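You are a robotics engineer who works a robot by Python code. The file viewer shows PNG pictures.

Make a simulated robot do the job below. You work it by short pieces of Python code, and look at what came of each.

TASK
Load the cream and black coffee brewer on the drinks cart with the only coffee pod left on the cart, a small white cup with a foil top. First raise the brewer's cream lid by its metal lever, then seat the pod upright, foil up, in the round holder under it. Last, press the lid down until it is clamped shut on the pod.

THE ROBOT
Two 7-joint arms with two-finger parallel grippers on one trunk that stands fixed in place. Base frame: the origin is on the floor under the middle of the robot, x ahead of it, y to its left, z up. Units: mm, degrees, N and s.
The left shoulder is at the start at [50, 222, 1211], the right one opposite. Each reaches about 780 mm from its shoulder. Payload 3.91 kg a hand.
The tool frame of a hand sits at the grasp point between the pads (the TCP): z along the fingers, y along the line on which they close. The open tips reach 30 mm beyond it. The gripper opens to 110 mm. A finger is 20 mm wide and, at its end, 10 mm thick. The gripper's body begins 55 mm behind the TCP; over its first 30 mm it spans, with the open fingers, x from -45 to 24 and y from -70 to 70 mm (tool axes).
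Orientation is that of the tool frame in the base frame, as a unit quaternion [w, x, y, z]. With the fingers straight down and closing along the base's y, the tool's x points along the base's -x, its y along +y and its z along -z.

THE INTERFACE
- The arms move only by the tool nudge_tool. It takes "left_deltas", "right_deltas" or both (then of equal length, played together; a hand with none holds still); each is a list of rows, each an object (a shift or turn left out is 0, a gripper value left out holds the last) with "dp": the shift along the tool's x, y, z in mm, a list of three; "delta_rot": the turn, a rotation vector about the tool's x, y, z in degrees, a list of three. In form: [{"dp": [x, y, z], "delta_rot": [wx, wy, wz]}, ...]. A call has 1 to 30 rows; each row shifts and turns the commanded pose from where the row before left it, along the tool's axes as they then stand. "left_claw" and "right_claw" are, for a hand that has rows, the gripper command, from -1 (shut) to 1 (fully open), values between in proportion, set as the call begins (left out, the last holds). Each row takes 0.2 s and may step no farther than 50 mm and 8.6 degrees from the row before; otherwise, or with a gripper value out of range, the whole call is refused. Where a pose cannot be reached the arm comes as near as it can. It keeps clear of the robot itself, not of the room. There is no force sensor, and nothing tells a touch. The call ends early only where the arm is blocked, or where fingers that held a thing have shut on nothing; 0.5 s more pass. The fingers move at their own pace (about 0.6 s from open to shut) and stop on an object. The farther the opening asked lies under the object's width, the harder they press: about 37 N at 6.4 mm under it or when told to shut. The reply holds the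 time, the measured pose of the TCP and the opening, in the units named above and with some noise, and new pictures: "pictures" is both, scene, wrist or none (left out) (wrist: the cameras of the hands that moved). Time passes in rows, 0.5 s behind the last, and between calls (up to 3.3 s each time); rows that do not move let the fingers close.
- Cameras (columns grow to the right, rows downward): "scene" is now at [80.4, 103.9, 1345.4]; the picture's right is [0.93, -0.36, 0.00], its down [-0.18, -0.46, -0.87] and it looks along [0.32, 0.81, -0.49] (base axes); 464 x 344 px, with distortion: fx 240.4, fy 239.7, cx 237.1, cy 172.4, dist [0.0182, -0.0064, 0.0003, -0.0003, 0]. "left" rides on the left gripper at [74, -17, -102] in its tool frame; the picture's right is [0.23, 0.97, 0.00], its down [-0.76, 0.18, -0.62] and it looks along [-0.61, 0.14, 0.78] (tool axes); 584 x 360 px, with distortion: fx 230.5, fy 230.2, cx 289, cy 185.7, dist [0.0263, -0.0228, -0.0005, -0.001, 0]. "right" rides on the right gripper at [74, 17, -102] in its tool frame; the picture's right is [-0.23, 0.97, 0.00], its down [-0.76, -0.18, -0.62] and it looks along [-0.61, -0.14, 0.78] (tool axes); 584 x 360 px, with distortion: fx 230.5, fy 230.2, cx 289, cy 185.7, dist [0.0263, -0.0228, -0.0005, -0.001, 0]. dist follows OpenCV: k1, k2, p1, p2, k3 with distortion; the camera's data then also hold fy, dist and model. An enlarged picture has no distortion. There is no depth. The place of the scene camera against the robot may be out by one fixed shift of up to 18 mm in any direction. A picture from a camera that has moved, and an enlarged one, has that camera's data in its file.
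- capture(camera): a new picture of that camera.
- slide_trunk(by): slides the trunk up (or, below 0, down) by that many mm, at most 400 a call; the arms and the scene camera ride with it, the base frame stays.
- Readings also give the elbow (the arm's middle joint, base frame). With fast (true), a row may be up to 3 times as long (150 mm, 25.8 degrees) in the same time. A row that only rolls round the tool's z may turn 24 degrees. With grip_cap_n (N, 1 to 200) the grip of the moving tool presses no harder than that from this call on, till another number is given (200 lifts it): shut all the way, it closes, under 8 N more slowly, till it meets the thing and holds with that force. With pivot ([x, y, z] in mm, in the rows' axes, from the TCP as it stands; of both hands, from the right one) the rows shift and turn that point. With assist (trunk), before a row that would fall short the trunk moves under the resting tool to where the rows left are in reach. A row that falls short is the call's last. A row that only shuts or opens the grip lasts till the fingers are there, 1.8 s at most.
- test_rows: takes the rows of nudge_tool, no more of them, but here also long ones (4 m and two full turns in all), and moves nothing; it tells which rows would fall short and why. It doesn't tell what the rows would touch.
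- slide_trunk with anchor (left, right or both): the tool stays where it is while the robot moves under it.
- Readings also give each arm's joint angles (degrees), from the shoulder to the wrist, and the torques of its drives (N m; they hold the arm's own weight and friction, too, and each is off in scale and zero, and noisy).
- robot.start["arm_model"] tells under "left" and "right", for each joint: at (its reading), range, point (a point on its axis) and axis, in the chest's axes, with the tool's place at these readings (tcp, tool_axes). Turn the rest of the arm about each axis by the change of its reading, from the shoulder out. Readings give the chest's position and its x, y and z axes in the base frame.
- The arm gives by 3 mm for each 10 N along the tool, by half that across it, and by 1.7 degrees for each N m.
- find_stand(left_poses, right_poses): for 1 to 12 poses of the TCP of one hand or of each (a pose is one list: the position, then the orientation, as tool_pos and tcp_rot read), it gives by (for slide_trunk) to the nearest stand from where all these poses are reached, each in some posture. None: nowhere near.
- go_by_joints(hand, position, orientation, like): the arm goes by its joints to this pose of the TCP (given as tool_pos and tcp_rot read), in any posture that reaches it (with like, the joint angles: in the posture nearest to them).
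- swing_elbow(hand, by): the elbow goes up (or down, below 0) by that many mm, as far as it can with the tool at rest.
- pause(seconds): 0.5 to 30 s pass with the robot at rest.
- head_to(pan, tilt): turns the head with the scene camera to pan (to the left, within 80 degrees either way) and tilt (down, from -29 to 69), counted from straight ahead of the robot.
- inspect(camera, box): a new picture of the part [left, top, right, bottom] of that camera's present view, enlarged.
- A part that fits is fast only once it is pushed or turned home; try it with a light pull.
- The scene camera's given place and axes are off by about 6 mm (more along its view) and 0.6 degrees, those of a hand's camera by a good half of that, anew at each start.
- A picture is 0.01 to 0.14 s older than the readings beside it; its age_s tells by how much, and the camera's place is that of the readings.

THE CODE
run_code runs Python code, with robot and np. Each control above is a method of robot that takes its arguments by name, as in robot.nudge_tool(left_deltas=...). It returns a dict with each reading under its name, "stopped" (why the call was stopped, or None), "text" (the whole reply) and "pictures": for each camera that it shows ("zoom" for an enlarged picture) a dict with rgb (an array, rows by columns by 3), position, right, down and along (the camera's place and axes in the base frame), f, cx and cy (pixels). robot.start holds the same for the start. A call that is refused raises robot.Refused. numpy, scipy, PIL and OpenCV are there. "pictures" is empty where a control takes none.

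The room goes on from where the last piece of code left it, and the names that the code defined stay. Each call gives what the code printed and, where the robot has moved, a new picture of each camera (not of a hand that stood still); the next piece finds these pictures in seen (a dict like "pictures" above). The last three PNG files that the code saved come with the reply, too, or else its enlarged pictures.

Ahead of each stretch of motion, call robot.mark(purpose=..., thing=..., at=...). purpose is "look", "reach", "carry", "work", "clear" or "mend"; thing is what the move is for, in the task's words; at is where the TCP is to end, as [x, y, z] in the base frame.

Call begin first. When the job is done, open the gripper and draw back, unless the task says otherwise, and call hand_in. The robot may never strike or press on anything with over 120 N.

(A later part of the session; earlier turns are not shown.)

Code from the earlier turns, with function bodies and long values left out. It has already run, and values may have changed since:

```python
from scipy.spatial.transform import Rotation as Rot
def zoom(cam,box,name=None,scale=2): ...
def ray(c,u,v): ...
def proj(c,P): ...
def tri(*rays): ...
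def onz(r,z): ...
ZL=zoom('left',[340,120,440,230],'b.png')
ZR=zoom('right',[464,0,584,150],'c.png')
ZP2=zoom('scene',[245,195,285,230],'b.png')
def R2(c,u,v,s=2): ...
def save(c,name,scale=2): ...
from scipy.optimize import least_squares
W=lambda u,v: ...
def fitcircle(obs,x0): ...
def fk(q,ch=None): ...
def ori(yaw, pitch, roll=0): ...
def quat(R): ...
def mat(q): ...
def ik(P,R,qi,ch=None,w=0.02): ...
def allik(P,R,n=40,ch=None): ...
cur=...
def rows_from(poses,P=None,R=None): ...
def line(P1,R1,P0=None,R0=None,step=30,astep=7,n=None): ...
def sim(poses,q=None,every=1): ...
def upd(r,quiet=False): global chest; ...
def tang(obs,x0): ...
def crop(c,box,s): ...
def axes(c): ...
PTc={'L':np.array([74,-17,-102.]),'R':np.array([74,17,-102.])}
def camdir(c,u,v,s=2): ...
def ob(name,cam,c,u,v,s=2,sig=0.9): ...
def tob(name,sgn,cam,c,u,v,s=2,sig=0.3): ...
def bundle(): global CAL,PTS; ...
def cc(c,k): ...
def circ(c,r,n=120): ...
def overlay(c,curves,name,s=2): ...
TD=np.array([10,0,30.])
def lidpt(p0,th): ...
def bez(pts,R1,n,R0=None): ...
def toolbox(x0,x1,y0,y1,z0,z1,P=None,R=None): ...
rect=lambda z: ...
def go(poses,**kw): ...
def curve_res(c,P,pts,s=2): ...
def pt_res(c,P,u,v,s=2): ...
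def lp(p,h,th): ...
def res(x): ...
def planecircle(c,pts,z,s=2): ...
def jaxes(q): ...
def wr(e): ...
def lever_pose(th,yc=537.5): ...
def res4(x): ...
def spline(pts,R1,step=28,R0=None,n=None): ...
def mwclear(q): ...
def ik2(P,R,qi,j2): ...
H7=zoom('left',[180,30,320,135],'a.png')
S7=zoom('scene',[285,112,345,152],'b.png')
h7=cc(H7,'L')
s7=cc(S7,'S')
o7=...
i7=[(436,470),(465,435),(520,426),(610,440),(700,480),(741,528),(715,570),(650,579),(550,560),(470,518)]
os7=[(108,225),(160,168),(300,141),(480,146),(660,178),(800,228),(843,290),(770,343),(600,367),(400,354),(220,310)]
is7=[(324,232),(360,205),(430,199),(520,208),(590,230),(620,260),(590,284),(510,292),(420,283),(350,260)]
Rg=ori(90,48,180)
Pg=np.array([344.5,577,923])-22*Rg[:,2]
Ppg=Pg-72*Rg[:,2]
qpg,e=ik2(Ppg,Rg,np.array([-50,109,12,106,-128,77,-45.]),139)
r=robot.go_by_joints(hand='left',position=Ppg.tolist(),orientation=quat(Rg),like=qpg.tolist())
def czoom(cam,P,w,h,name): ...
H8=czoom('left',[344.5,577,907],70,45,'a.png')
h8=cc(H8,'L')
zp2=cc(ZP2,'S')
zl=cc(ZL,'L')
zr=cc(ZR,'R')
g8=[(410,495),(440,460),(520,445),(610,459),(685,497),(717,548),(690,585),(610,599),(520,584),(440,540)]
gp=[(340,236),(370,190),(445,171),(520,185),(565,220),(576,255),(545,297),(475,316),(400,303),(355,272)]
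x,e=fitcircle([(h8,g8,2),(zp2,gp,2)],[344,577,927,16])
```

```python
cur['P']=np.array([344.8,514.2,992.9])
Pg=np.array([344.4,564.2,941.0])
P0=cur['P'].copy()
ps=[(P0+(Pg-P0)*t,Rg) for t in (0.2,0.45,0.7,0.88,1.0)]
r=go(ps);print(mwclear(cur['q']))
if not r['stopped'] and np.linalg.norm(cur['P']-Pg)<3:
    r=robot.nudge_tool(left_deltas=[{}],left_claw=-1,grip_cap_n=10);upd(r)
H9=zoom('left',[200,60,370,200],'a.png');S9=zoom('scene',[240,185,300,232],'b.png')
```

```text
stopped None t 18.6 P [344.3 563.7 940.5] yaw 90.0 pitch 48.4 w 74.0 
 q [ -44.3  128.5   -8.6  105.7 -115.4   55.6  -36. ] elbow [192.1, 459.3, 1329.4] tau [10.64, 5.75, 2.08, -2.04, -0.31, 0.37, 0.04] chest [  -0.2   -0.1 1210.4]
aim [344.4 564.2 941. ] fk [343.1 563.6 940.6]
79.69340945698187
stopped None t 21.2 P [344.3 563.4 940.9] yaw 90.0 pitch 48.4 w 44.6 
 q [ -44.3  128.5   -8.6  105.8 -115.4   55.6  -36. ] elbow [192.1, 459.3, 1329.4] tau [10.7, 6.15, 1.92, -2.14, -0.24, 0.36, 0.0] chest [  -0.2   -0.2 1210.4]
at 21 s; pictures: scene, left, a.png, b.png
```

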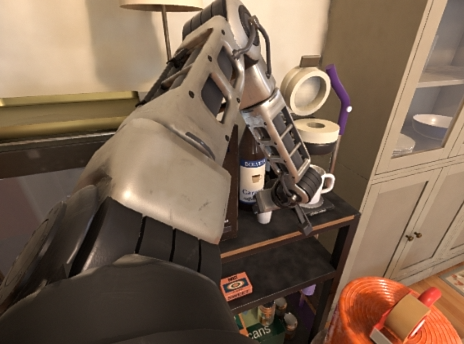

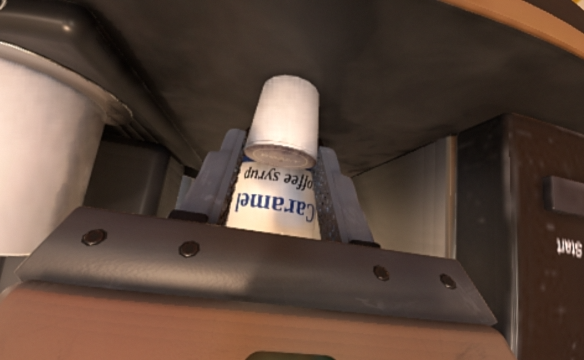

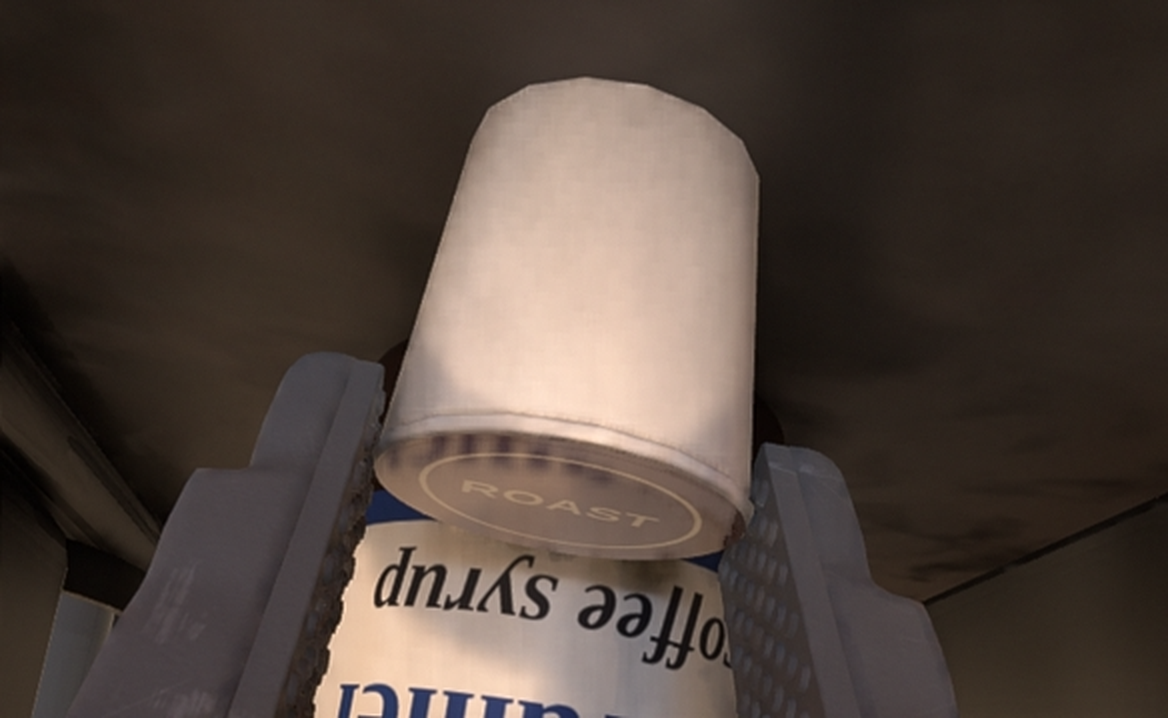

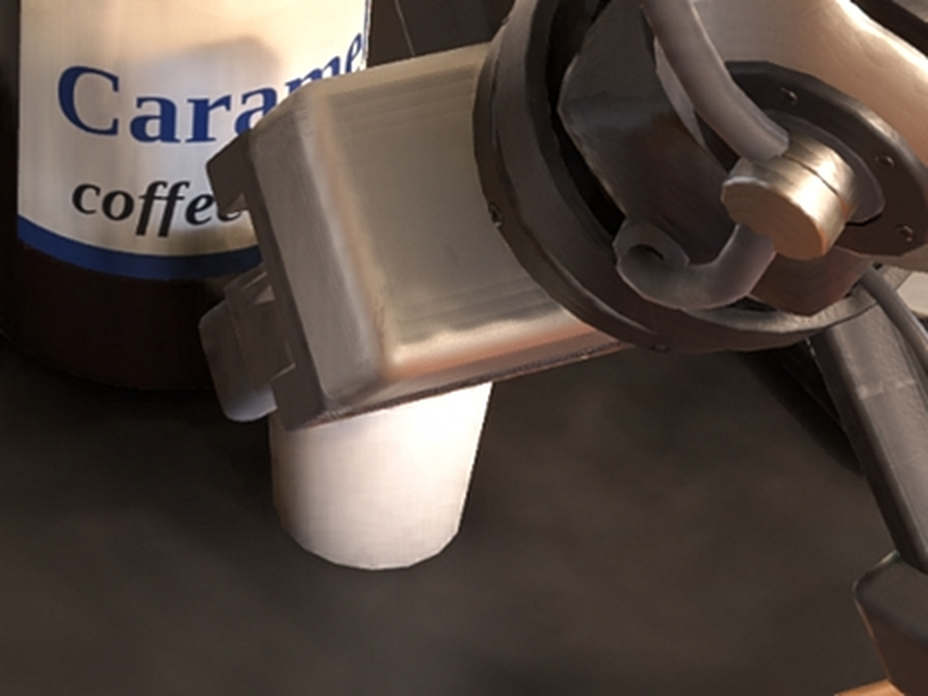

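```python
PODT=Rg.T@(np.array([344.3,577.3,926.0])-np.array([344.3,563.6,940.7]));print(PODT)
HOLE=np.array([499.5,613.8,1131.3])
Rh=ori(80,48,180)
cur['R']=Rg.copy();cur['P']=np.array([344.2,563.8,940.8])
pp=spline([cur['P']+Rg@PODT,[346,570,975],[378,540,1100],[432,552,1185],[480,594,1197],HOLE+[0,0,55]],Rh,step=22)
ps=[(p-R@PODT,R) for p,R in pp]
for p,R in pp: print(p,'%.0f'%np.linalg.norm(p[:2]-HOLE[:2]),'bottom %.0f'%(p[2]-43.5))
t=robot.test_rows(left_deltas=rows_from(ps))['text'];print(t)
if t.startswith('every'):
    robot.mark(purpose='carry',thing='the coffee pod, to the round holder',at=(HOLE+[0,0,17]-Rh@PODT).tolist())
    r=go(ps);print(mwclear(cur['q']))
    H10=zoom('left',[200,60,370,200],'a.png');H10b=zoom('left',[180,0,400,180],'c.png');S10=zoom('scene',[280,92,355,150],'b.png')
```

```text
[-0.3  0.  20.1]
[344.6 574.7 947. ] 160 bottom 904
[345.5 571.4 967.7] 160 bottom 924
[347.3 567.2 988. ] 159 bottom 945
[ 350.3  562.3 1007.9] 158 bottom 964
[ 354.3  556.9 1027.6] 156 bottom 984
[ 359.4  551.6 1047.2] 153 bottom 1004
[ 365.6  546.5 1066.8] 150 bottom 1023
[ 372.7  542.2 1086.7] 146 bottom 1043
[ 380.8  539.1 1106.8] 140 bottom 1063
[ 390.   537.5 1127. ] 133 bottom 1084
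[ 400.3  538.  1146.4] 125 bottom 1103
[ 411.9  541.2 1164. ] 114 bottom 1121
[ 425.   547.5 1178.9] 100 bottom 1135
[ 439.7  557.6 1190.2] 82 bottom 1147
[ 455.4  570.7 1197. ] 62 bottom 1153
[ 471.2  585.4 1198.7] 40 bottom 1155
[ 486.   600.  1194.6] 19 bottom 1151
[ 499.5  613.8 1186.3] 0 bottom 1143
every row is in reach
stopped None t 25.3 P [ 496.8  603.  1199.4] yaw 81.0 pitch 48.5 w 44.6 
 q [-36.9 135.7  14.8  65.1 -86.4  72.2 -97.1] elbow [195.2, 425.0, 1372.2] tau [14.45, 6.63, 2.71, -4.22, -0.55, -0.13, 0.03] chest [  -0.1    0.3 1212.7]
aim [ 497.1  600.3 1201. ] fk [ 498.2  602.1 1201.2]
202.0778640376941
at 25 s; pictures: scene, left, a.png, c.png, b.png
```

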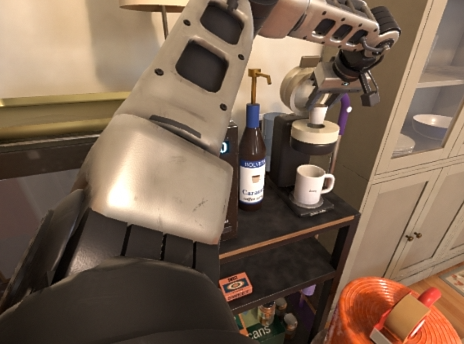

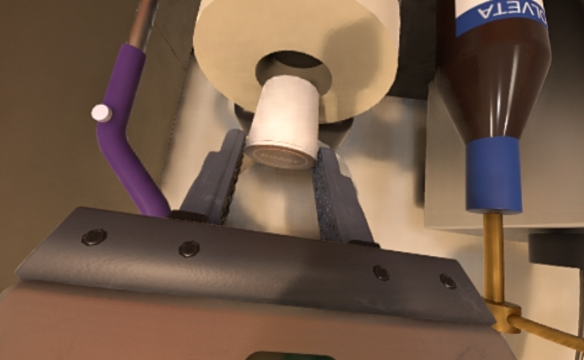

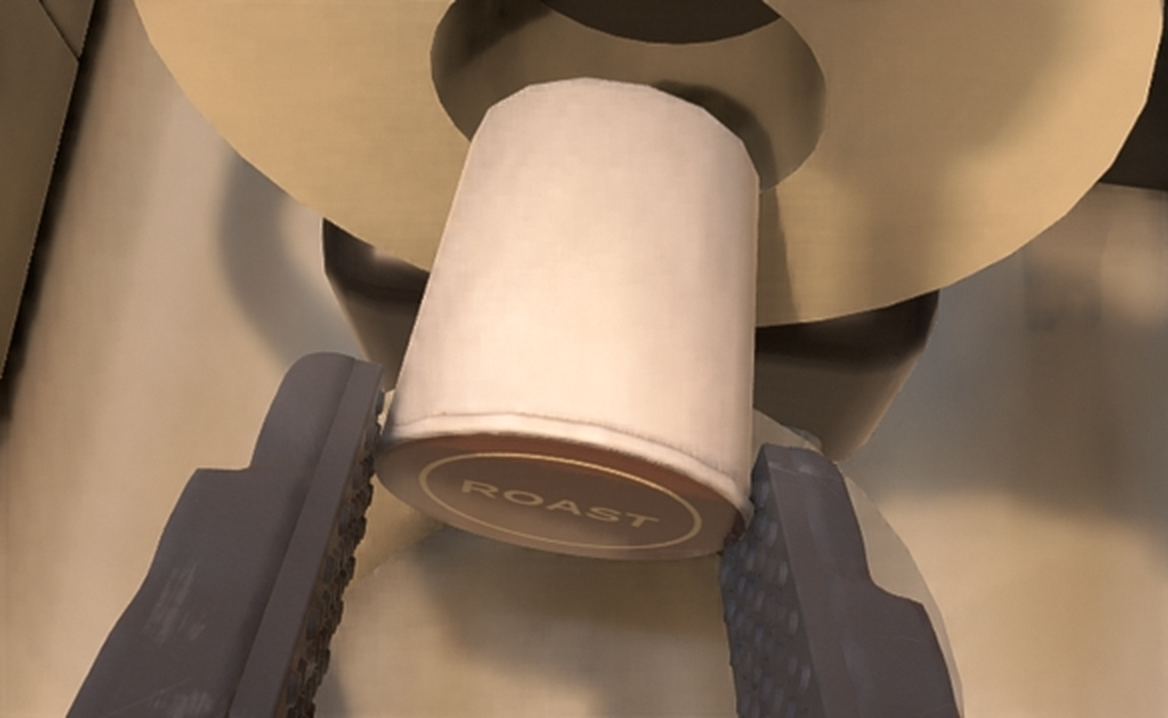

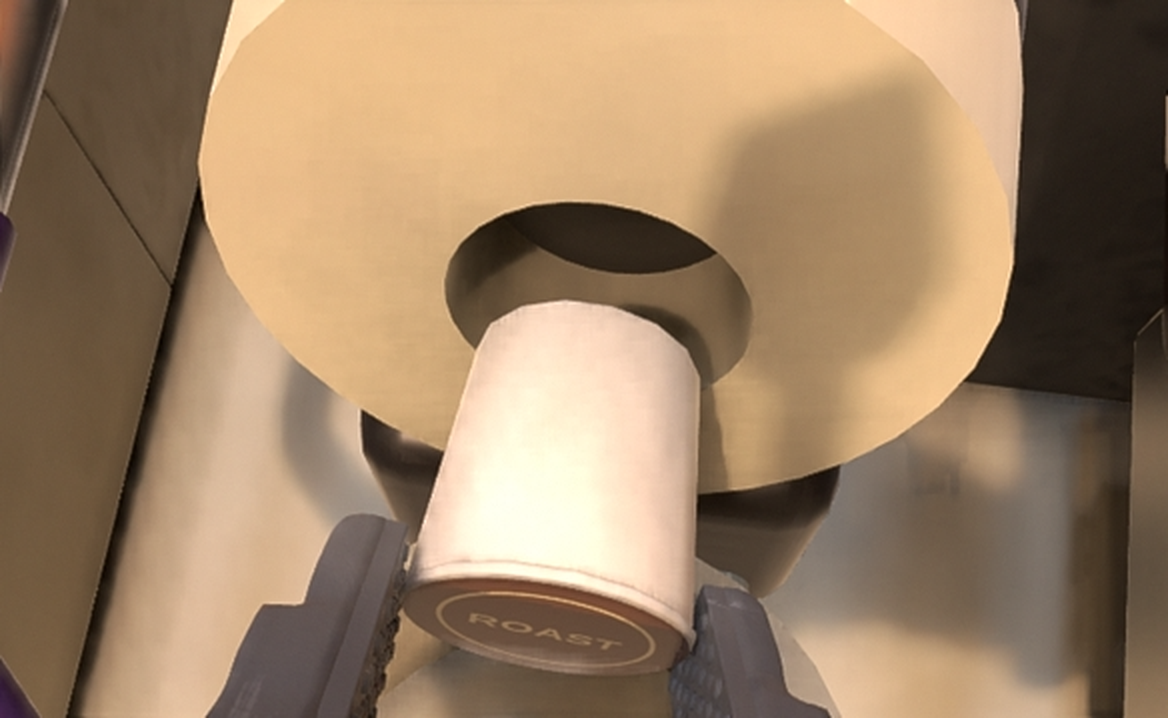

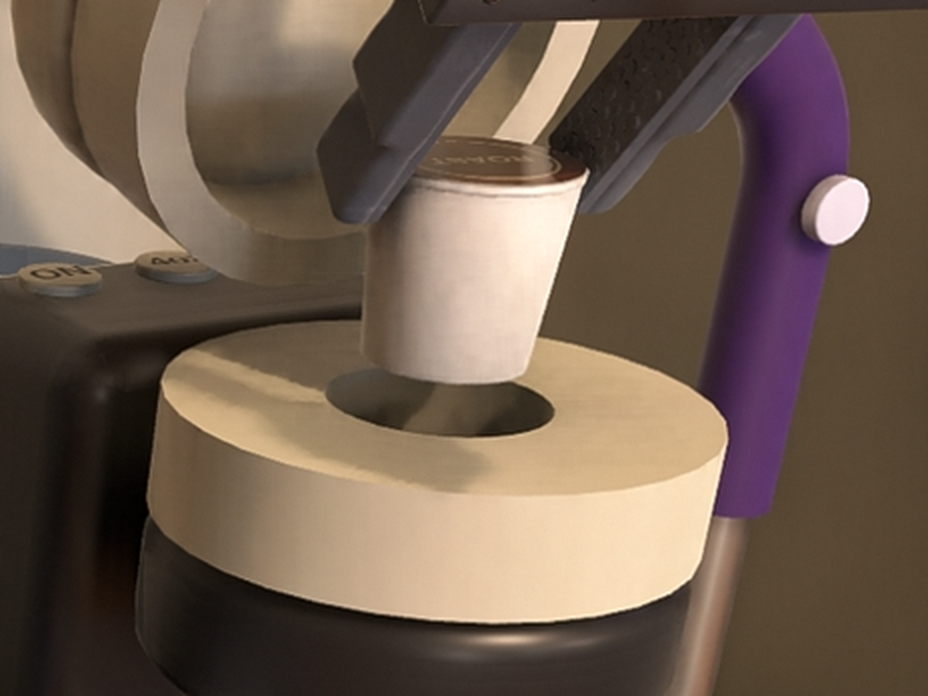

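```python
ha,hb,s10=cc(H10,'L'),cc(H10b,'L'),cc(S10,'S')
hole_h=[(472,346),(445,285),(465,238),(515,210),(580,201),(650,213),(715,252),(748,300),(748,345),(715,381)]
out_h=[(241,36),(199,160),(228,275),(300,362),(420,440),(780,484),(900,436),(1002,315),(1008,205),(920,57)]
hole_s=[(326,392),(340,376),(345,416),(400,432),(470,437),(530,430),(554,411),(535,392)]
out_s=[(160,385),(200,344),(300,322),(600,352),(700,395),(728,435),(670,478),(520,496),(350,483),(220,445)]
def rs(x):
    return curve_res(hb,circ(x[:3],x[3],1441),hole_h)+curve_res(hb,circ(x[:3],60.3,1441),out_h)
x=least_squares(rs,[499.5,614,1131,24.5],diff_step=1e-4).x;print('hand: hole',x)
print('both',fitcircle([(hb,hole_h,2),(s10,hole_s,2)],[500,614,1131,24]),fitcircle([(hb,out_h,2),(s10,out_s,2)],[500,614,1131,60]))
fl=least_squares(lambda z:curve_res(hb,circ([x[0],x[1],z[0]],x[3],1441),[(512,220),(550,253),(600,271),(650,273),(700,262)]),[1104.],diff_step=1e-4);print('floor',fl.x,fl.fun)
gold=[(421,480),(450,459),(520,452),(600,464),(670,492),(699,523),(670,543),(600,546),(520,534),(450,508)]
base=[(487,110),(527,86),(585,77),(650,85),(703,109),(742,141),(760,179)]
top=least_squares(lambda p:curve_res(ha,circ(p,16.25,1441),gold),[499.5,614,1186],diff_step=1e-4).x;print('pod top',top)
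print('pod base',planecircle(ha,base,top[2]-43.5))
print('pod base both',fitcircle([(ha,base,2),(s10,[(361,355),(378,369),(410,379),(445,384),(485,384),(515,379),(528,369)],2)],[500,614,1142,17.7]))
print('by kinematics',cur['P']+cur['R']@PODT,cur['P']+cur['R']@(PODT+Rg.T@[0,0,-43.5]))
```

```text
hand: hole [ 500.1  614.7 1130.3   24.5]
both (array([ 500. ,  614.4, 1130.8,   24.5]), np.float64(0.6467850099217687)) (array([ 500. ,  615. , 1130.6,   60.5]), np.float64(0.842564985658955))
floor [1102.7] [ 0.8 -0.1 -0.3 -0.  -0.2]
pod top [ 500.9  614.8 1183. ]
pod base (array([500.5, 616. ,  17.9]), np.float64(0.20636081075602064))
pod base both (array([ 500.3,  615.3, 1140.2,   17.9]), np.float64(0.35877847591368767))
by kinematics [ 499.6  616.  1185.5] [ 499.2  615.7 1142. ]
at 25 s; pictures: none, as the robot has not moved
```

```python
P0=cur['P'].copy();R0=cur['R'].copy()
ps=[(P0+[-0.5,-0.7,-d],R0) for d in (6,14,22,29,33.5,36)]
r=go(ps)
H11=zoom('left',[180,40,400,200],'a.png');S11=zoom('scene',[280,92,355,150],'b.png')
```

```text
stopped None t 26.9 P [ 498.   600.2 1165.8] yaw 80.5 pitch 48.3 w 44.6 
 q [-38.8 134.6  13.3  68.8 -88.3  68.8 -92.2] elbow [201.6, 432.0, 1366.9] tau [13.36, 6.09, 3.21, -4.59, -0.41, -0.08, -0.05] chest [  -0.     0.2 1212.7]
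aim [ 497.   601.9 1164.3] fk [ 497.6  600.8 1165.1]
at 27 s; pictures: scene, left, a.png, b.png
```

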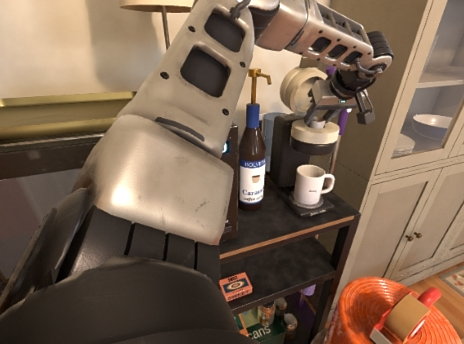

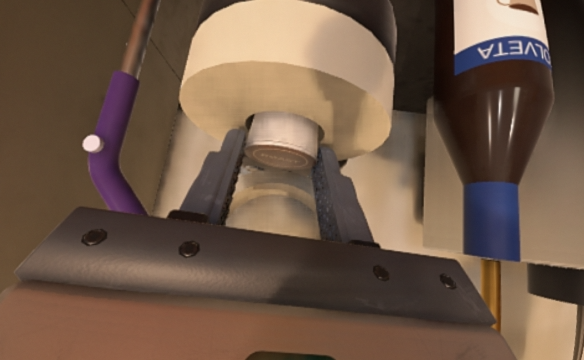

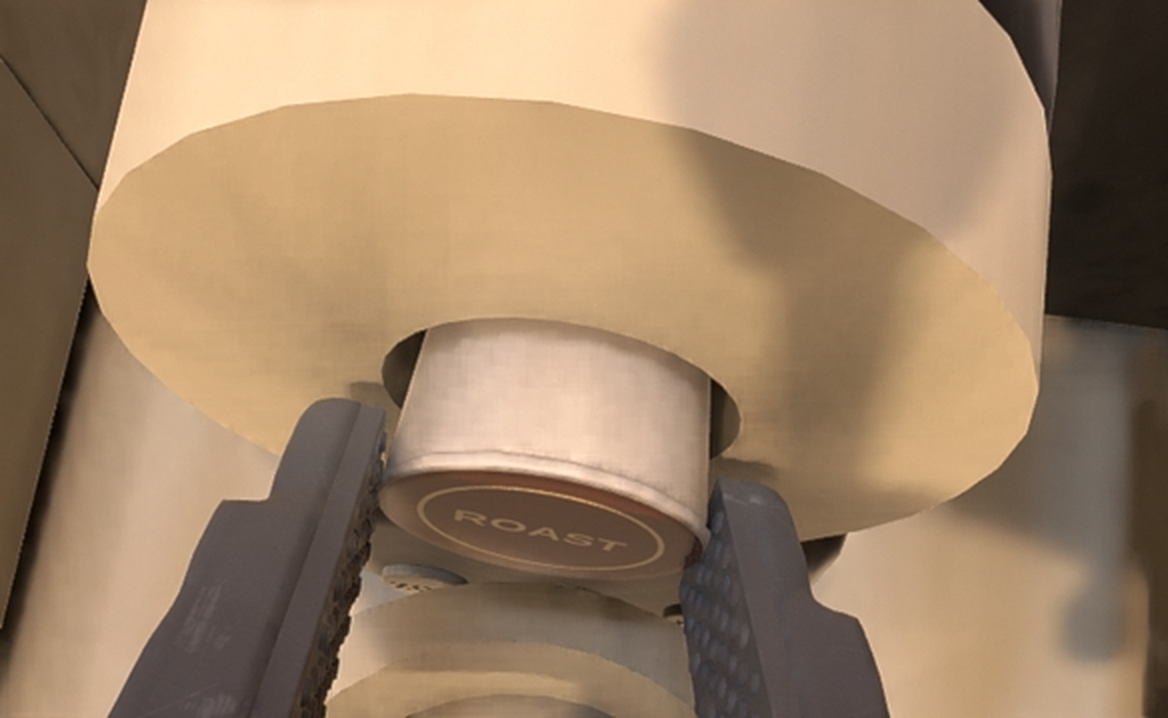

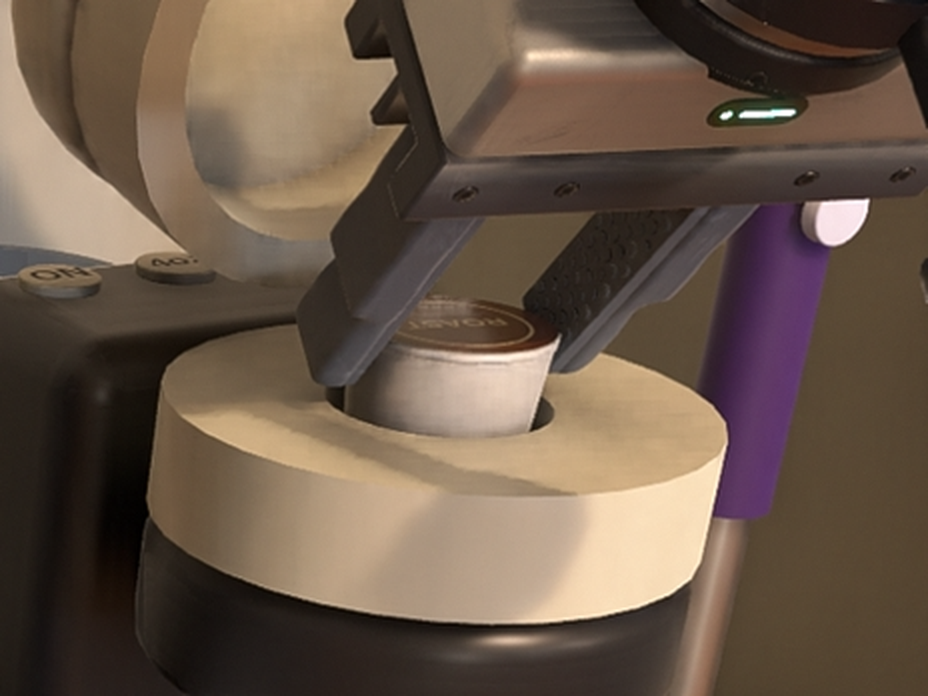

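```python
P0=cur['P'].copy();R0=cur['R'].copy()
r=go([(P0+[0,0,-2.3],R0)])
P0=cur['P'].copy();R0=cur['R'].copy()
robot.mark(purpose='clear',thing='the coffee pod',at=(P0+[-4,-14,48]).tolist())
Rc=ori(77,47.5,180)
r=go([(P0,R0),(P0,R0),(P0,R0),(P0+[0,-1,4],R0)]+line(P0+[-4,-14,48],Rc,P0+[0,-1,4],R0,n=3),left_claw=0.15)
H12=zoom('left',[180,0,400,160],'a.png');S12=zoom('scene',[280,92,355,150],'b.png')
```

```text
stopped None t 27.5 P [ 498.7  599.9 1162.5] yaw 80.6 pitch 48.4 w 44.6 
 q [-38.9 134.6  13.3  68.9 -88.4  68.6 -91.9] elbow [201.6, 432.0, 1366.9] tau [13.17, 6.37, 2.64, -3.37, -0.3, -0.01, 0.01] chest [  -0.2    0.  1212.7]
aim [ 497.8  600.5 1163.2] fk [ 498.   600.3 1164.1]
stopped None t 29.6 P [ 492.5  587.1 1207.6] yaw 76.8 pitch 47.4 w 63.4 
 q [-31.6 135.4  12.8  72.1 -88.4  71.2 -95.7] elbow [181.5, 430.8, 1382.7] tau [12.77, 7.32, 3.38, -4.41, -0.43, -0.03, 0.03] chest [  -0.     0.2 1212.7]
aim [ 494.4  586.1 1211.3] fk [ 493.   586.7 1209.6]
at 30 s; pictures: scene, left, a.png, b.png
```

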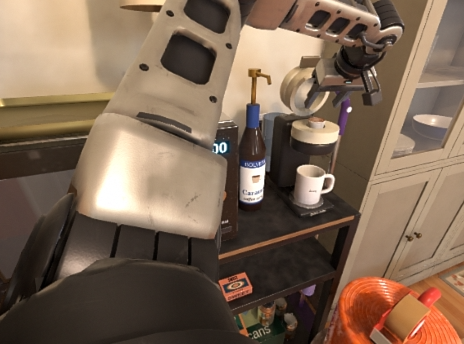

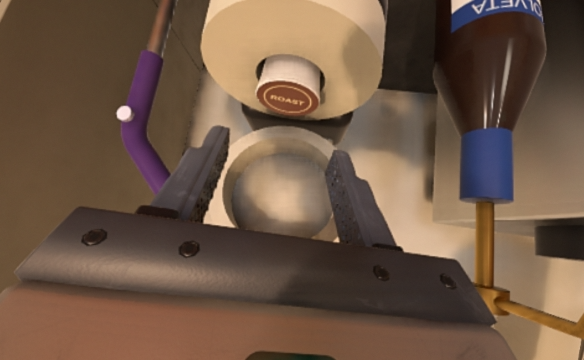

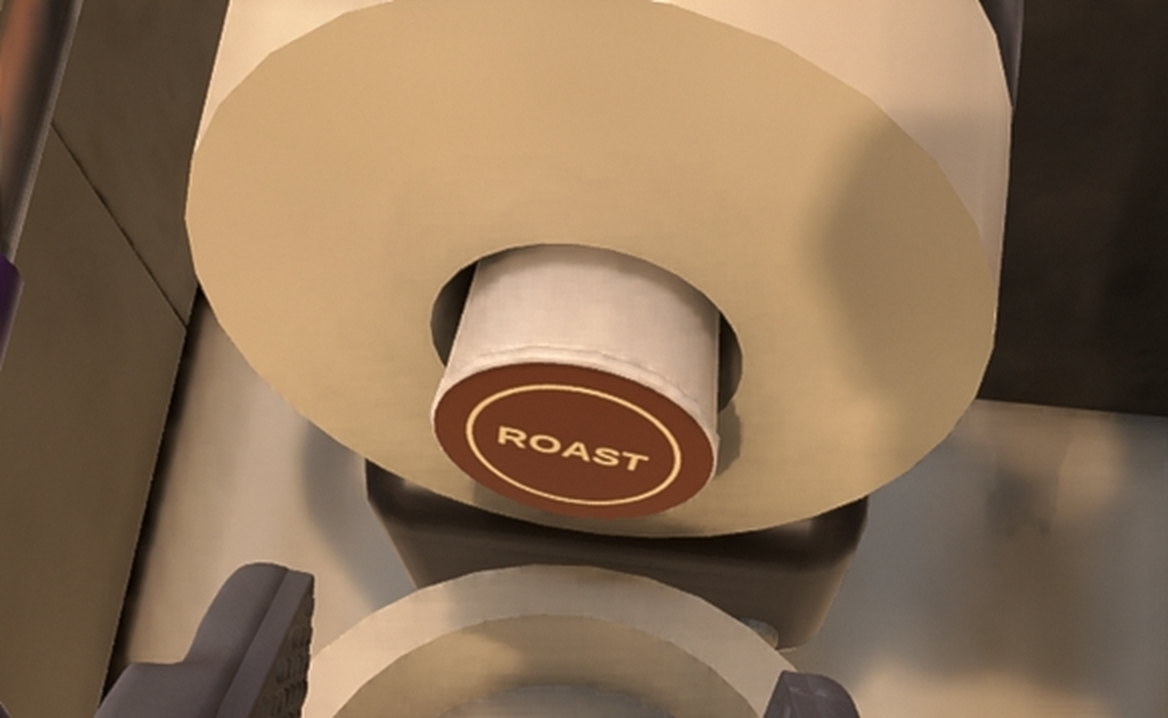

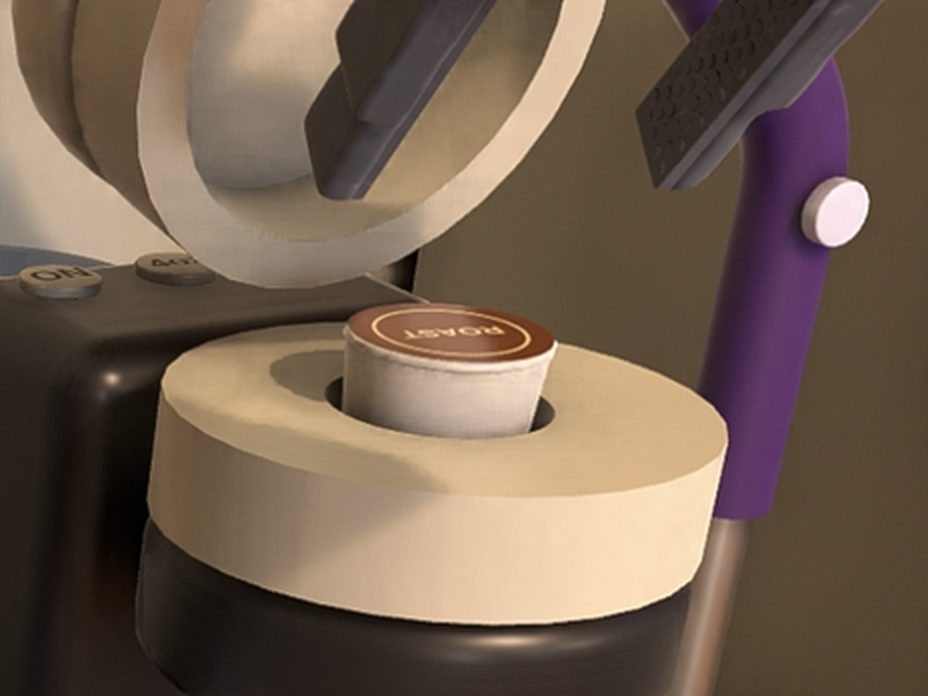

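```python
h12,s12=cc(H12,'L'),cc(S12,'S')
print('pod top',fitcircle([(h12,[(469,428),(495,396),(555,385),(620,400),(665,430),(677,462),(650,493),(590,502),(530,490),(485,461)],2),(s12,[(373,325),(395,312),(440,309),(490,316),(522,329),(528,341),(505,353),(460,356),(410,350),(382,338)],2)],[500,614,1146,16]))
def close_pose(th,extra=0.0,yc=539.5):
    a=np.clip((80-th)/65,0,1)
    R=ori(62+20*a,45-15*a,180)
    z=R[:,2];phi=np.degrees(np.arctan2(-z[2],z[1]))
    # lift the finger until neither tip corner nor lower edges cut the lever
    Q=Rot.from_euler('x',th,degrees=True).as_matrix()@R
    pts=np.array([[10,y,zz] for y in (-9,9) for zz in np.arange(0,30.1,.5)])
    L=(pts-TD)@Q.T+[500,yc,1175]
    h=(1175-L[L[:,1]>=528,2]).max()
    return lidpt([500,yc,1175+h+extra],th)-R@TD,R
Pb,Rb=close_pose(80,7);tdb=Pb+Rb@TD;print(tdb)
tp=spline([cur['P']+cur['R']@TD,[497,606,1250],[500,640,1305],[501,680,1311],tdb+[0,0,12],tdb],Rb,step=18)
app=[(p-R@TD,R) for p,R in tp]
def lidclear(P,R,th):
    pts=[[x,y,z] for x in (-10,10) for y in (-10,10) for z in np.arange(4,31,2)]+[[x,y,z] for x in (-10,10) for y in (-17,17) for z in np.arange(-55,5,3)]+[[x,y,-55] for x in (-45,24) for y in np.arange(-70,71,10)]+[[90,-17,-85]]
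    L=lidpt(P+np.array(pts)@R.T,-th)
    d1=np.linalg.norm(L-np.clip(L,[473,527,1166.5],[527,556,1175]),axis=1).min()
    rr=np.maximum(np.linalg.norm(L[:,:2]-[500,614],axis=1)-60.5,0);d2=np.hypot(rr,L[:,2]-np.clip(L[:,2],1132,1200)).min()
    return round(d1,1),round(d2,1)
for (p,R),(P,_) in zip(tp,app): print(p,lidclear(P,R,80))
ths=[79,75,69,62,55,48,41,34,27,20,14,10,7]
arc=[close_pose(t) for t in ths]
for t,(P,R) in zip(ths,arc): print(t,P,lidclear(P,R,t))
sim(app+arc,every=4)
print(robot.test_rows(left_deltas=rows_from(app+arc))['text'])
```

```text
pod top (array([ 501.3,  615.7, 1146.1,   16.5]), np.float64(0.6848211538500524))
[ 500.   700.4 1287.1]
[ 495.9  599.7 1197.2] (np.float64(82.4), np.float64(35.4))
[ 496.2  600.5 1214.6] (np.float64(71.3), np.float64(31.5))
[ 496.5  602.4 1232.2] (np.float64(61.9), np.float64(26.5))
[ 497.   606.  1249.9] (np.float64(54.4), np.float64(20.5))
[ 497.7  611.7 1267.7] (np.float64(45.6), np.float64(23.9))
[ 498.5  620.  1284.1] (np.float64(35.8), np.float64(29.7))
[ 499.4  630.9 1297.9] (np.float64(29.9), np.float64(36.7))
[ 500.3  644.8 1307.6] (np.float64(27.0), np.float64(43.5))
[ 501.   661.6 1312. ] (np.float64(18.4), np.float64(44.9))
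[ 501.   680.5 1310.9] (np.float64(15.0), np.float64(40.5))
[ 500.2  697.7 1303.4] (np.float64(13.8), np.float64(30.1))
[ 500.   700.4 1287.1] (np.float64(4.9), np.float64(13.7))
79 [ 493.4  678.3 1314.3] (np.float64(0.0), np.float64(13.6))
75 [ 493.4  666.9 1314.5] (np.float64(0.0), np.float64(13.4))
69 [ 493.6  649.7 1313.2] (np.float64(0.0), np.float64(13.1))
62 [ 493.8  630.1 1309.4] (np.float64(0.0), np.float64(12.8))
55 [ 494.1  611.4 1303.3] (np.float64(0.0), np.float64(12.6))
48 [ 494.5  593.8 1295. ] (np.float64(0.0), np.float64(12.5))
41 [ 494.9  577.2 1284.6] (np.float64(0.0), np.float64(12.6))
34 [ 495.4  562.4 1272.4] (np.float64(0.0), np.float64(12.5))
27 [ 496.   549.5 1259.1] (np.float64(0.0), np.float64(10.8))
20 [ 496.6  538.3 1244.5] (np.float64(0.0), np.float64(9.2))
14 [ 497.1  530.4 1231.1] (np.float64(0.0), np.float64(7.8))
10 [ 497.1  526.2 1222.2] (np.float64(0.0), np.float64(6.4))
7 [ 497.1  523.5 1215.3] (np.float64(0.0), np.float64(5.5))
0 [ 492.6  587.1 1226. ] [-30.  135.6  13.2  71.3 -88.   71.9 -98.4] elb [ 174.8  427.6 1389.6] e0.0
4 [ 493.2  599.  1296.3] [ -27.1  136.9   16.2   62.3  -85.    74.4 -113. ] elb [ 167.8  421.7 1400.8] e0.0
8 [ 495.3  649.  1340.4] [ -33.   137.2   21.    41.9  -80.4   73.1 -133.7] elb [ 187.1  419.6 1389.7] e0.0
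12 [ 493.4  678.3 1314.3] [ -33.5  132.6   20.9   42.8  -81.4   67.4 -137.6] elb [ 179.6  436.7 1374.7] e0.0
16 [ 494.1  611.4 1303.3] [ -24.8  136.4   13.4   66.5  -92.    70.  -109.1] elb [ 159.2  424.4 1403. ] e0.0
20 [ 496.   549.5 1259.1] [-27.9 143.4  10.9  80.9 -97.9  75.5 -82.5] elb [ 180.1  396.8 1416.7] e0.0
24 [ 497.1  523.5 1215.3] [-33.4 146.7  10.8  85.7 -99.5  77.8 -69.6] elb [ 204.5  382.7 1411.2] e0.0
every row is in reach
at 30 s; pictures: scene
```

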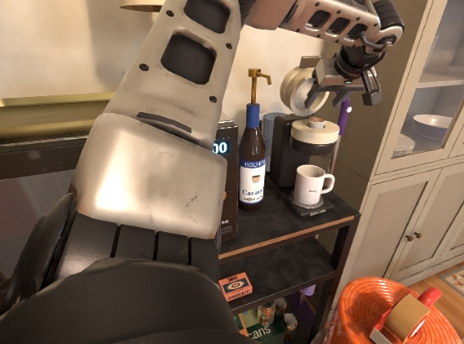

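```python
robot.mark(purpose='reach',thing="the lid's metal lever",at=Pb.tolist())
r=go(app,left_claw=-1)
print(lidclear(cur['P'],cur['R'],80),lidpt(cur['P']+cur['R']@TD,-80))
H13=zoom('left',[150,0,430,220],'a.png');S13=zoom('scene',[255,35,375,150],'b.png')
```

```text
stopped None t 32.6 P [ 495.7  687.4 1314.9] yaw 61.5 pitch 45.3 w 18.9 
 q [ -36.   133.4   20.9   37.5  -77.7   67.  -142.1] elbow [191.0, 432.7, 1368.7] tau [13.65, 7.77, 2.09, -3.6, -0.38, -0.48, 0.02] chest [  -0.     0.2 1212.7]
aim [ 493.4  688.  1315.4] fk [ 494.   687.2 1316.2]
(np.float64(4.5), np.float64(13.7)) [ 501.6  539.3 1191.7]
at 33 s; pictures: scene, left, a.png, b.png
```

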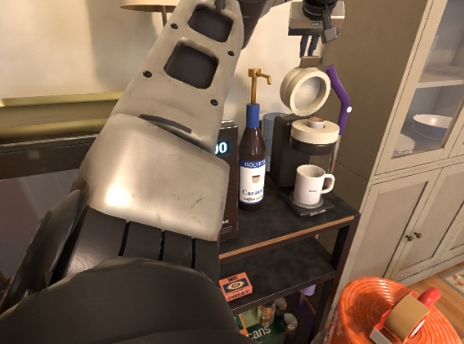

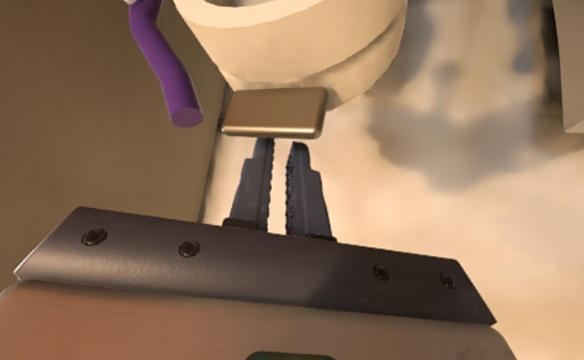

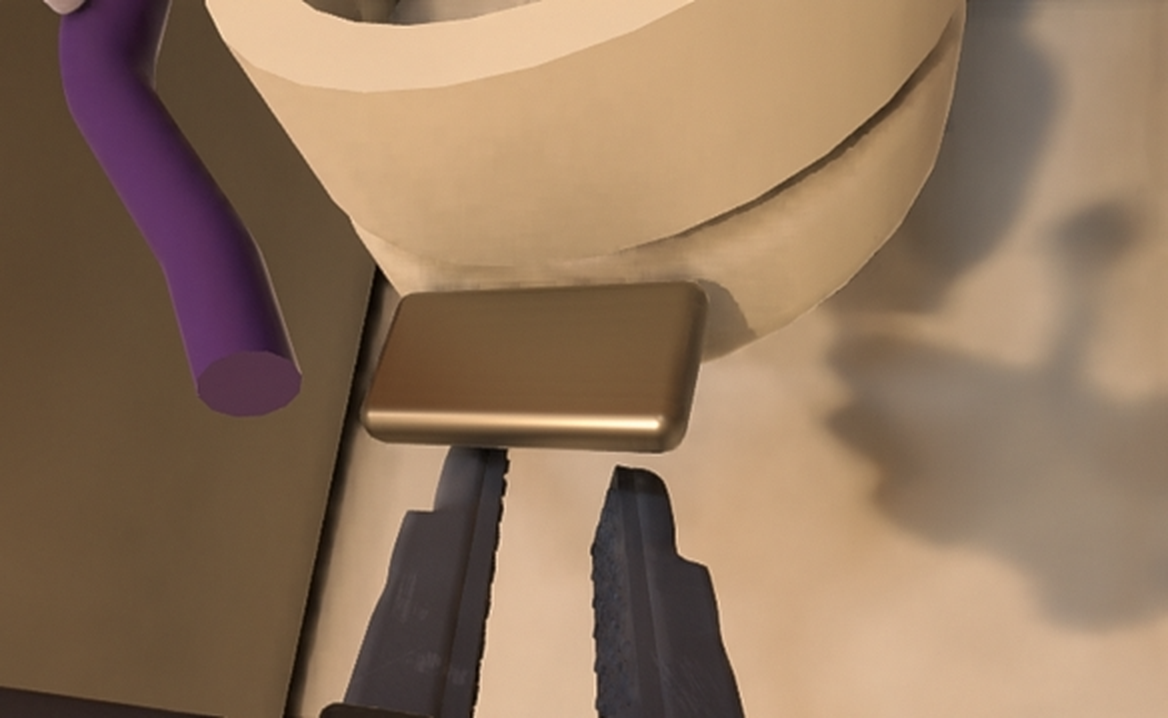

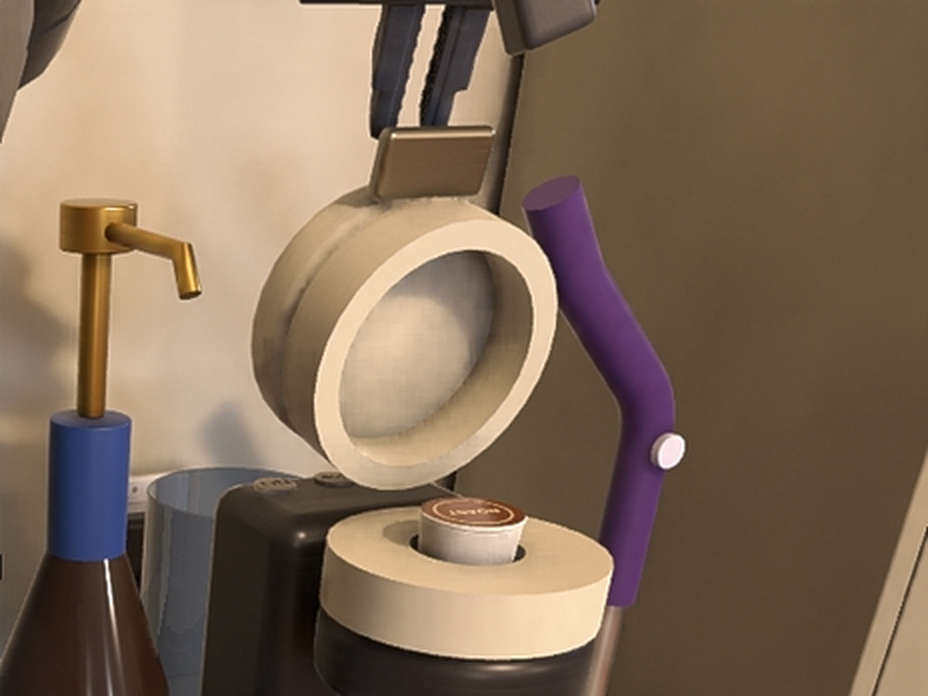

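```python
robot.mark(purpose='work',thing="the brewer's lid, pressed down until clamped shut",at=close_pose(0)[0].tolist())
r=go(arc,left_claw=-1,grip_cap_n=200);wr(cur)
print(lidpt(cur['P']+cur['R']@TD,-7))
H14=zoom('left',[150,0,430,220],'a.png');S14=zoom('scene',[280,80,360,160],'b.png')
```

```text
stopped None t 36.4 P [ 496.9  525.6 1216.8] yaw 81.8 pitch 30.0 w 0.0 
 q [ -37.3  136.6   25.1   85.7 -110.7   88.3  -72.3] elbow [196.8, 418.4, 1376.3] tau [13.19, 4.71, 3.29, -3.67, -0.59, 0.12, 0.01] chest [  -0.     0.1 1212.6]
aim [ 497.1  523.5 1215.3] fk [ 496.7  524.1 1216.9]
unit grav [-0.83  0.26] tau [-0.59  0.12] ratio [0.71 0.47] per N push +y [-0.09  0.06]
[ 499.9  540.5 1176.9]
at 36 s; pictures: scene, left, a.png, b.png
```

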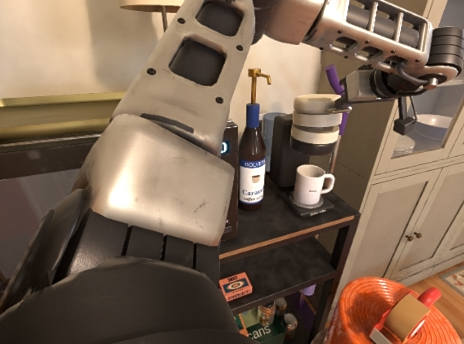

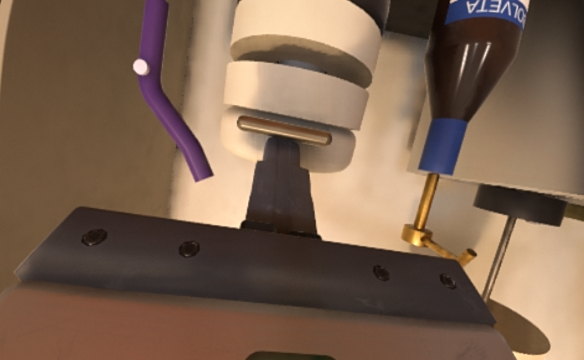

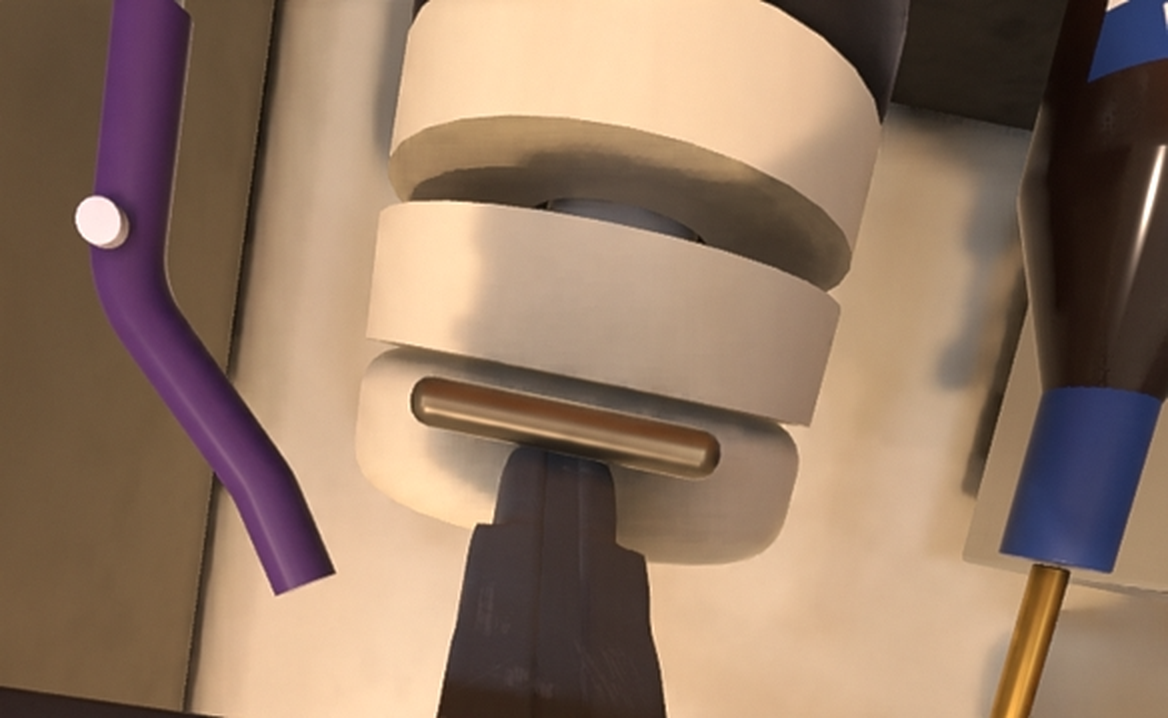

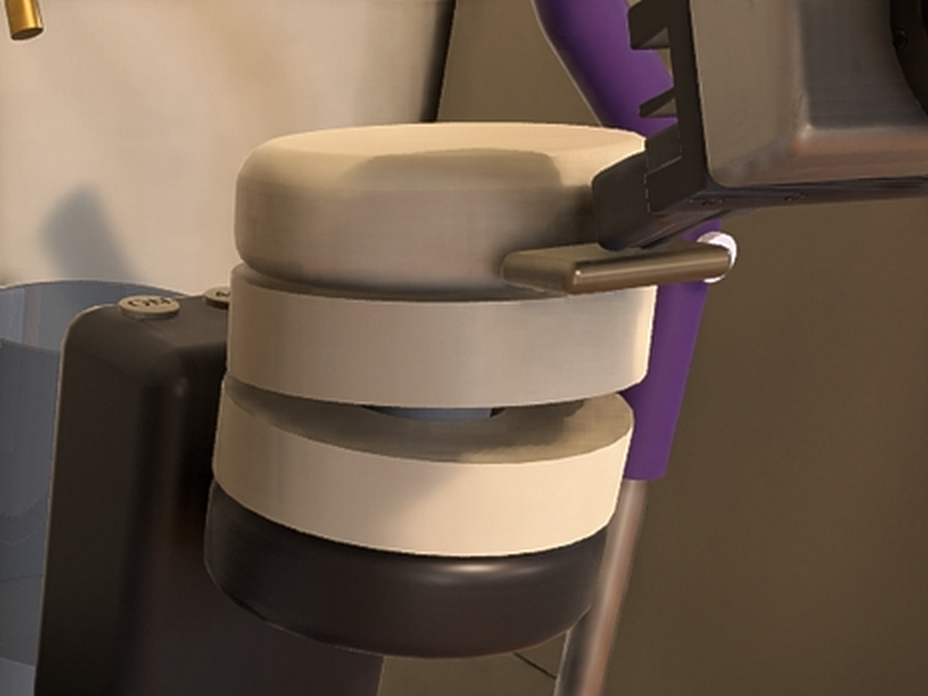

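```python
ps=[close_pose(t) for t in (5.5,3.5,2,0.8,-0.3,-1.3)]
r=go(ps);wr(cur)
print(cur['P']+cur['R']@TD)
H15=zoom('left',[150,0,430,220],'a.png');S15=zoom('scene',[280,85,360,165],'b.png')
```

```text
stopped None t 38.0 P [ 496.4  517.2 1197.2] yaw 82.1 pitch 29.4 w 0.0 
 q [ -39.5  137.3   24.7   87.1 -111.1   88.1  -68.8] elbow [208.4, 418.8, 1370.6] tau [10.73, 4.27, 2.78, -2.93, 0.14, -0.05, -0.01] chest [  -0.4   -0.2 1212.7]
aim [ 497.1  518.1 1195.6] fk [ 497.3  517.  1197.5]
unit grav [-0.81  0.31] tau [ 0.14 -0.05] ratio [-0.17 -0.16] per N push +y [-0.09  0.07]
[ 499.8  538.1 1173.9]
at 38 s; pictures: scene, left, a.png, b.png
```

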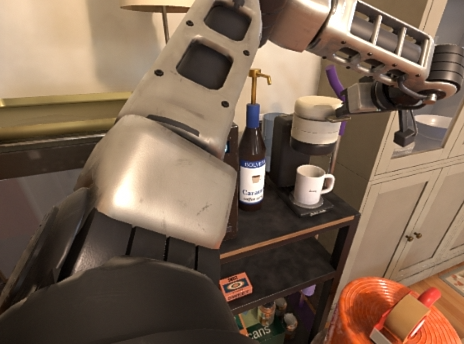

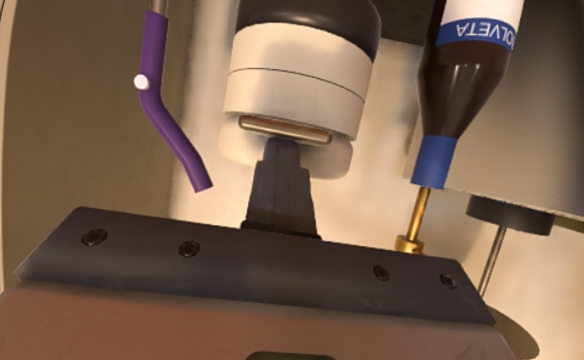

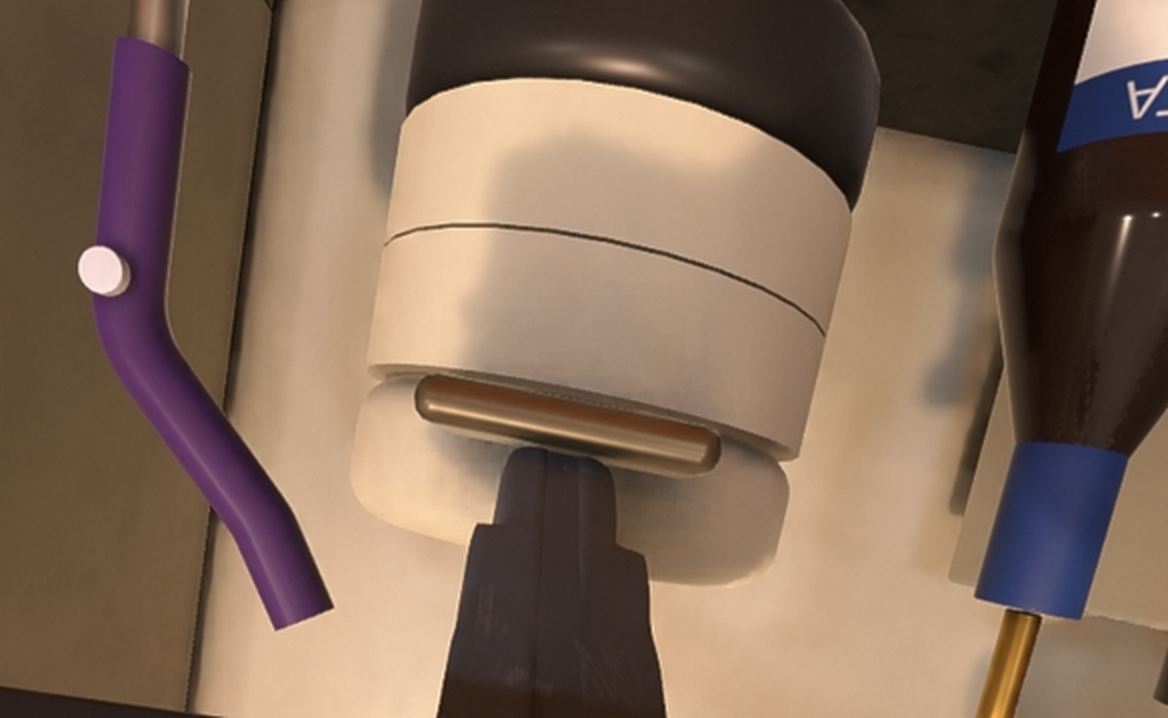

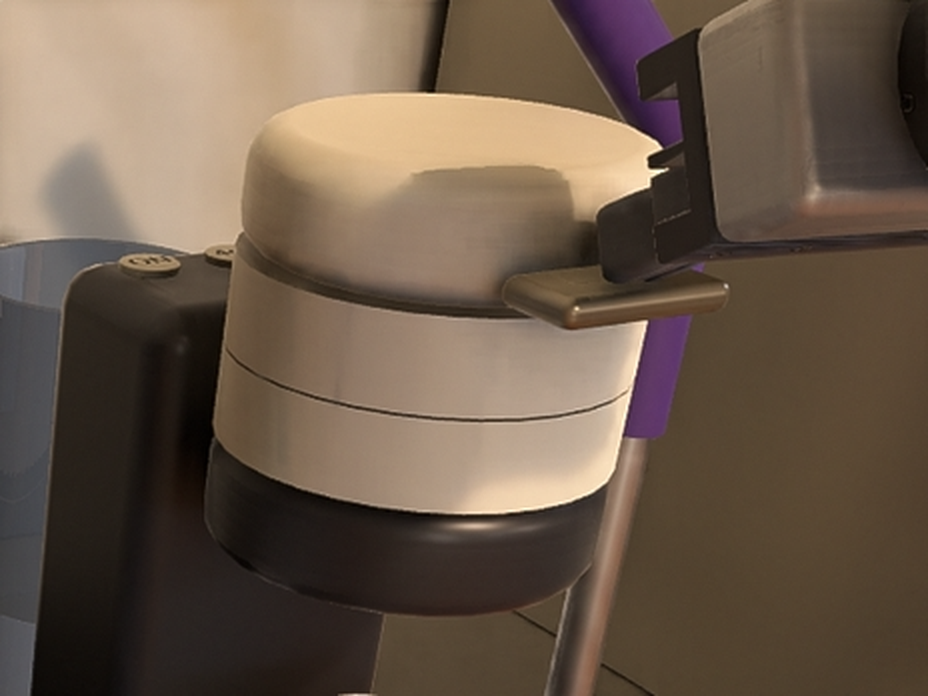

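```python
P0=cur['P'].copy();R0=cur['R'].copy()
r=go([(P0+[0,0,-2.5],R0),(P0+[0,0,-5],R0)]);wr(cur)
print(cur['P']+cur['R']@TD)
S16=zoom('scene',[280,85,360,165],'b.png')
```

```text
stopped None t 38.6 P [ 496.5  515.  1196.2] yaw 82.2 pitch 28.9 w 0.0 
 q [ -39.8  137.5   24.7   87.1 -111.5   88.1  -68.1] elbow [210.3, 418.5, 1373.4] tau [5.91, 2.48, 1.57, -0.95, 1.16, -0.58, 0.04] chest [  -0.4   -1.  1212.1]
aim [ 496.9  517.1 1192.3] fk [ 498.5  515.7 1196.4]
unit grav [-0.81  0.32] tau [ 1.16 -0.58] ratio [-1.42 -1.81] per N push +y [-0.09  0.07]
[ 500.5  536.6 1173.1]
at 39 s; pictures: scene, b.png
```

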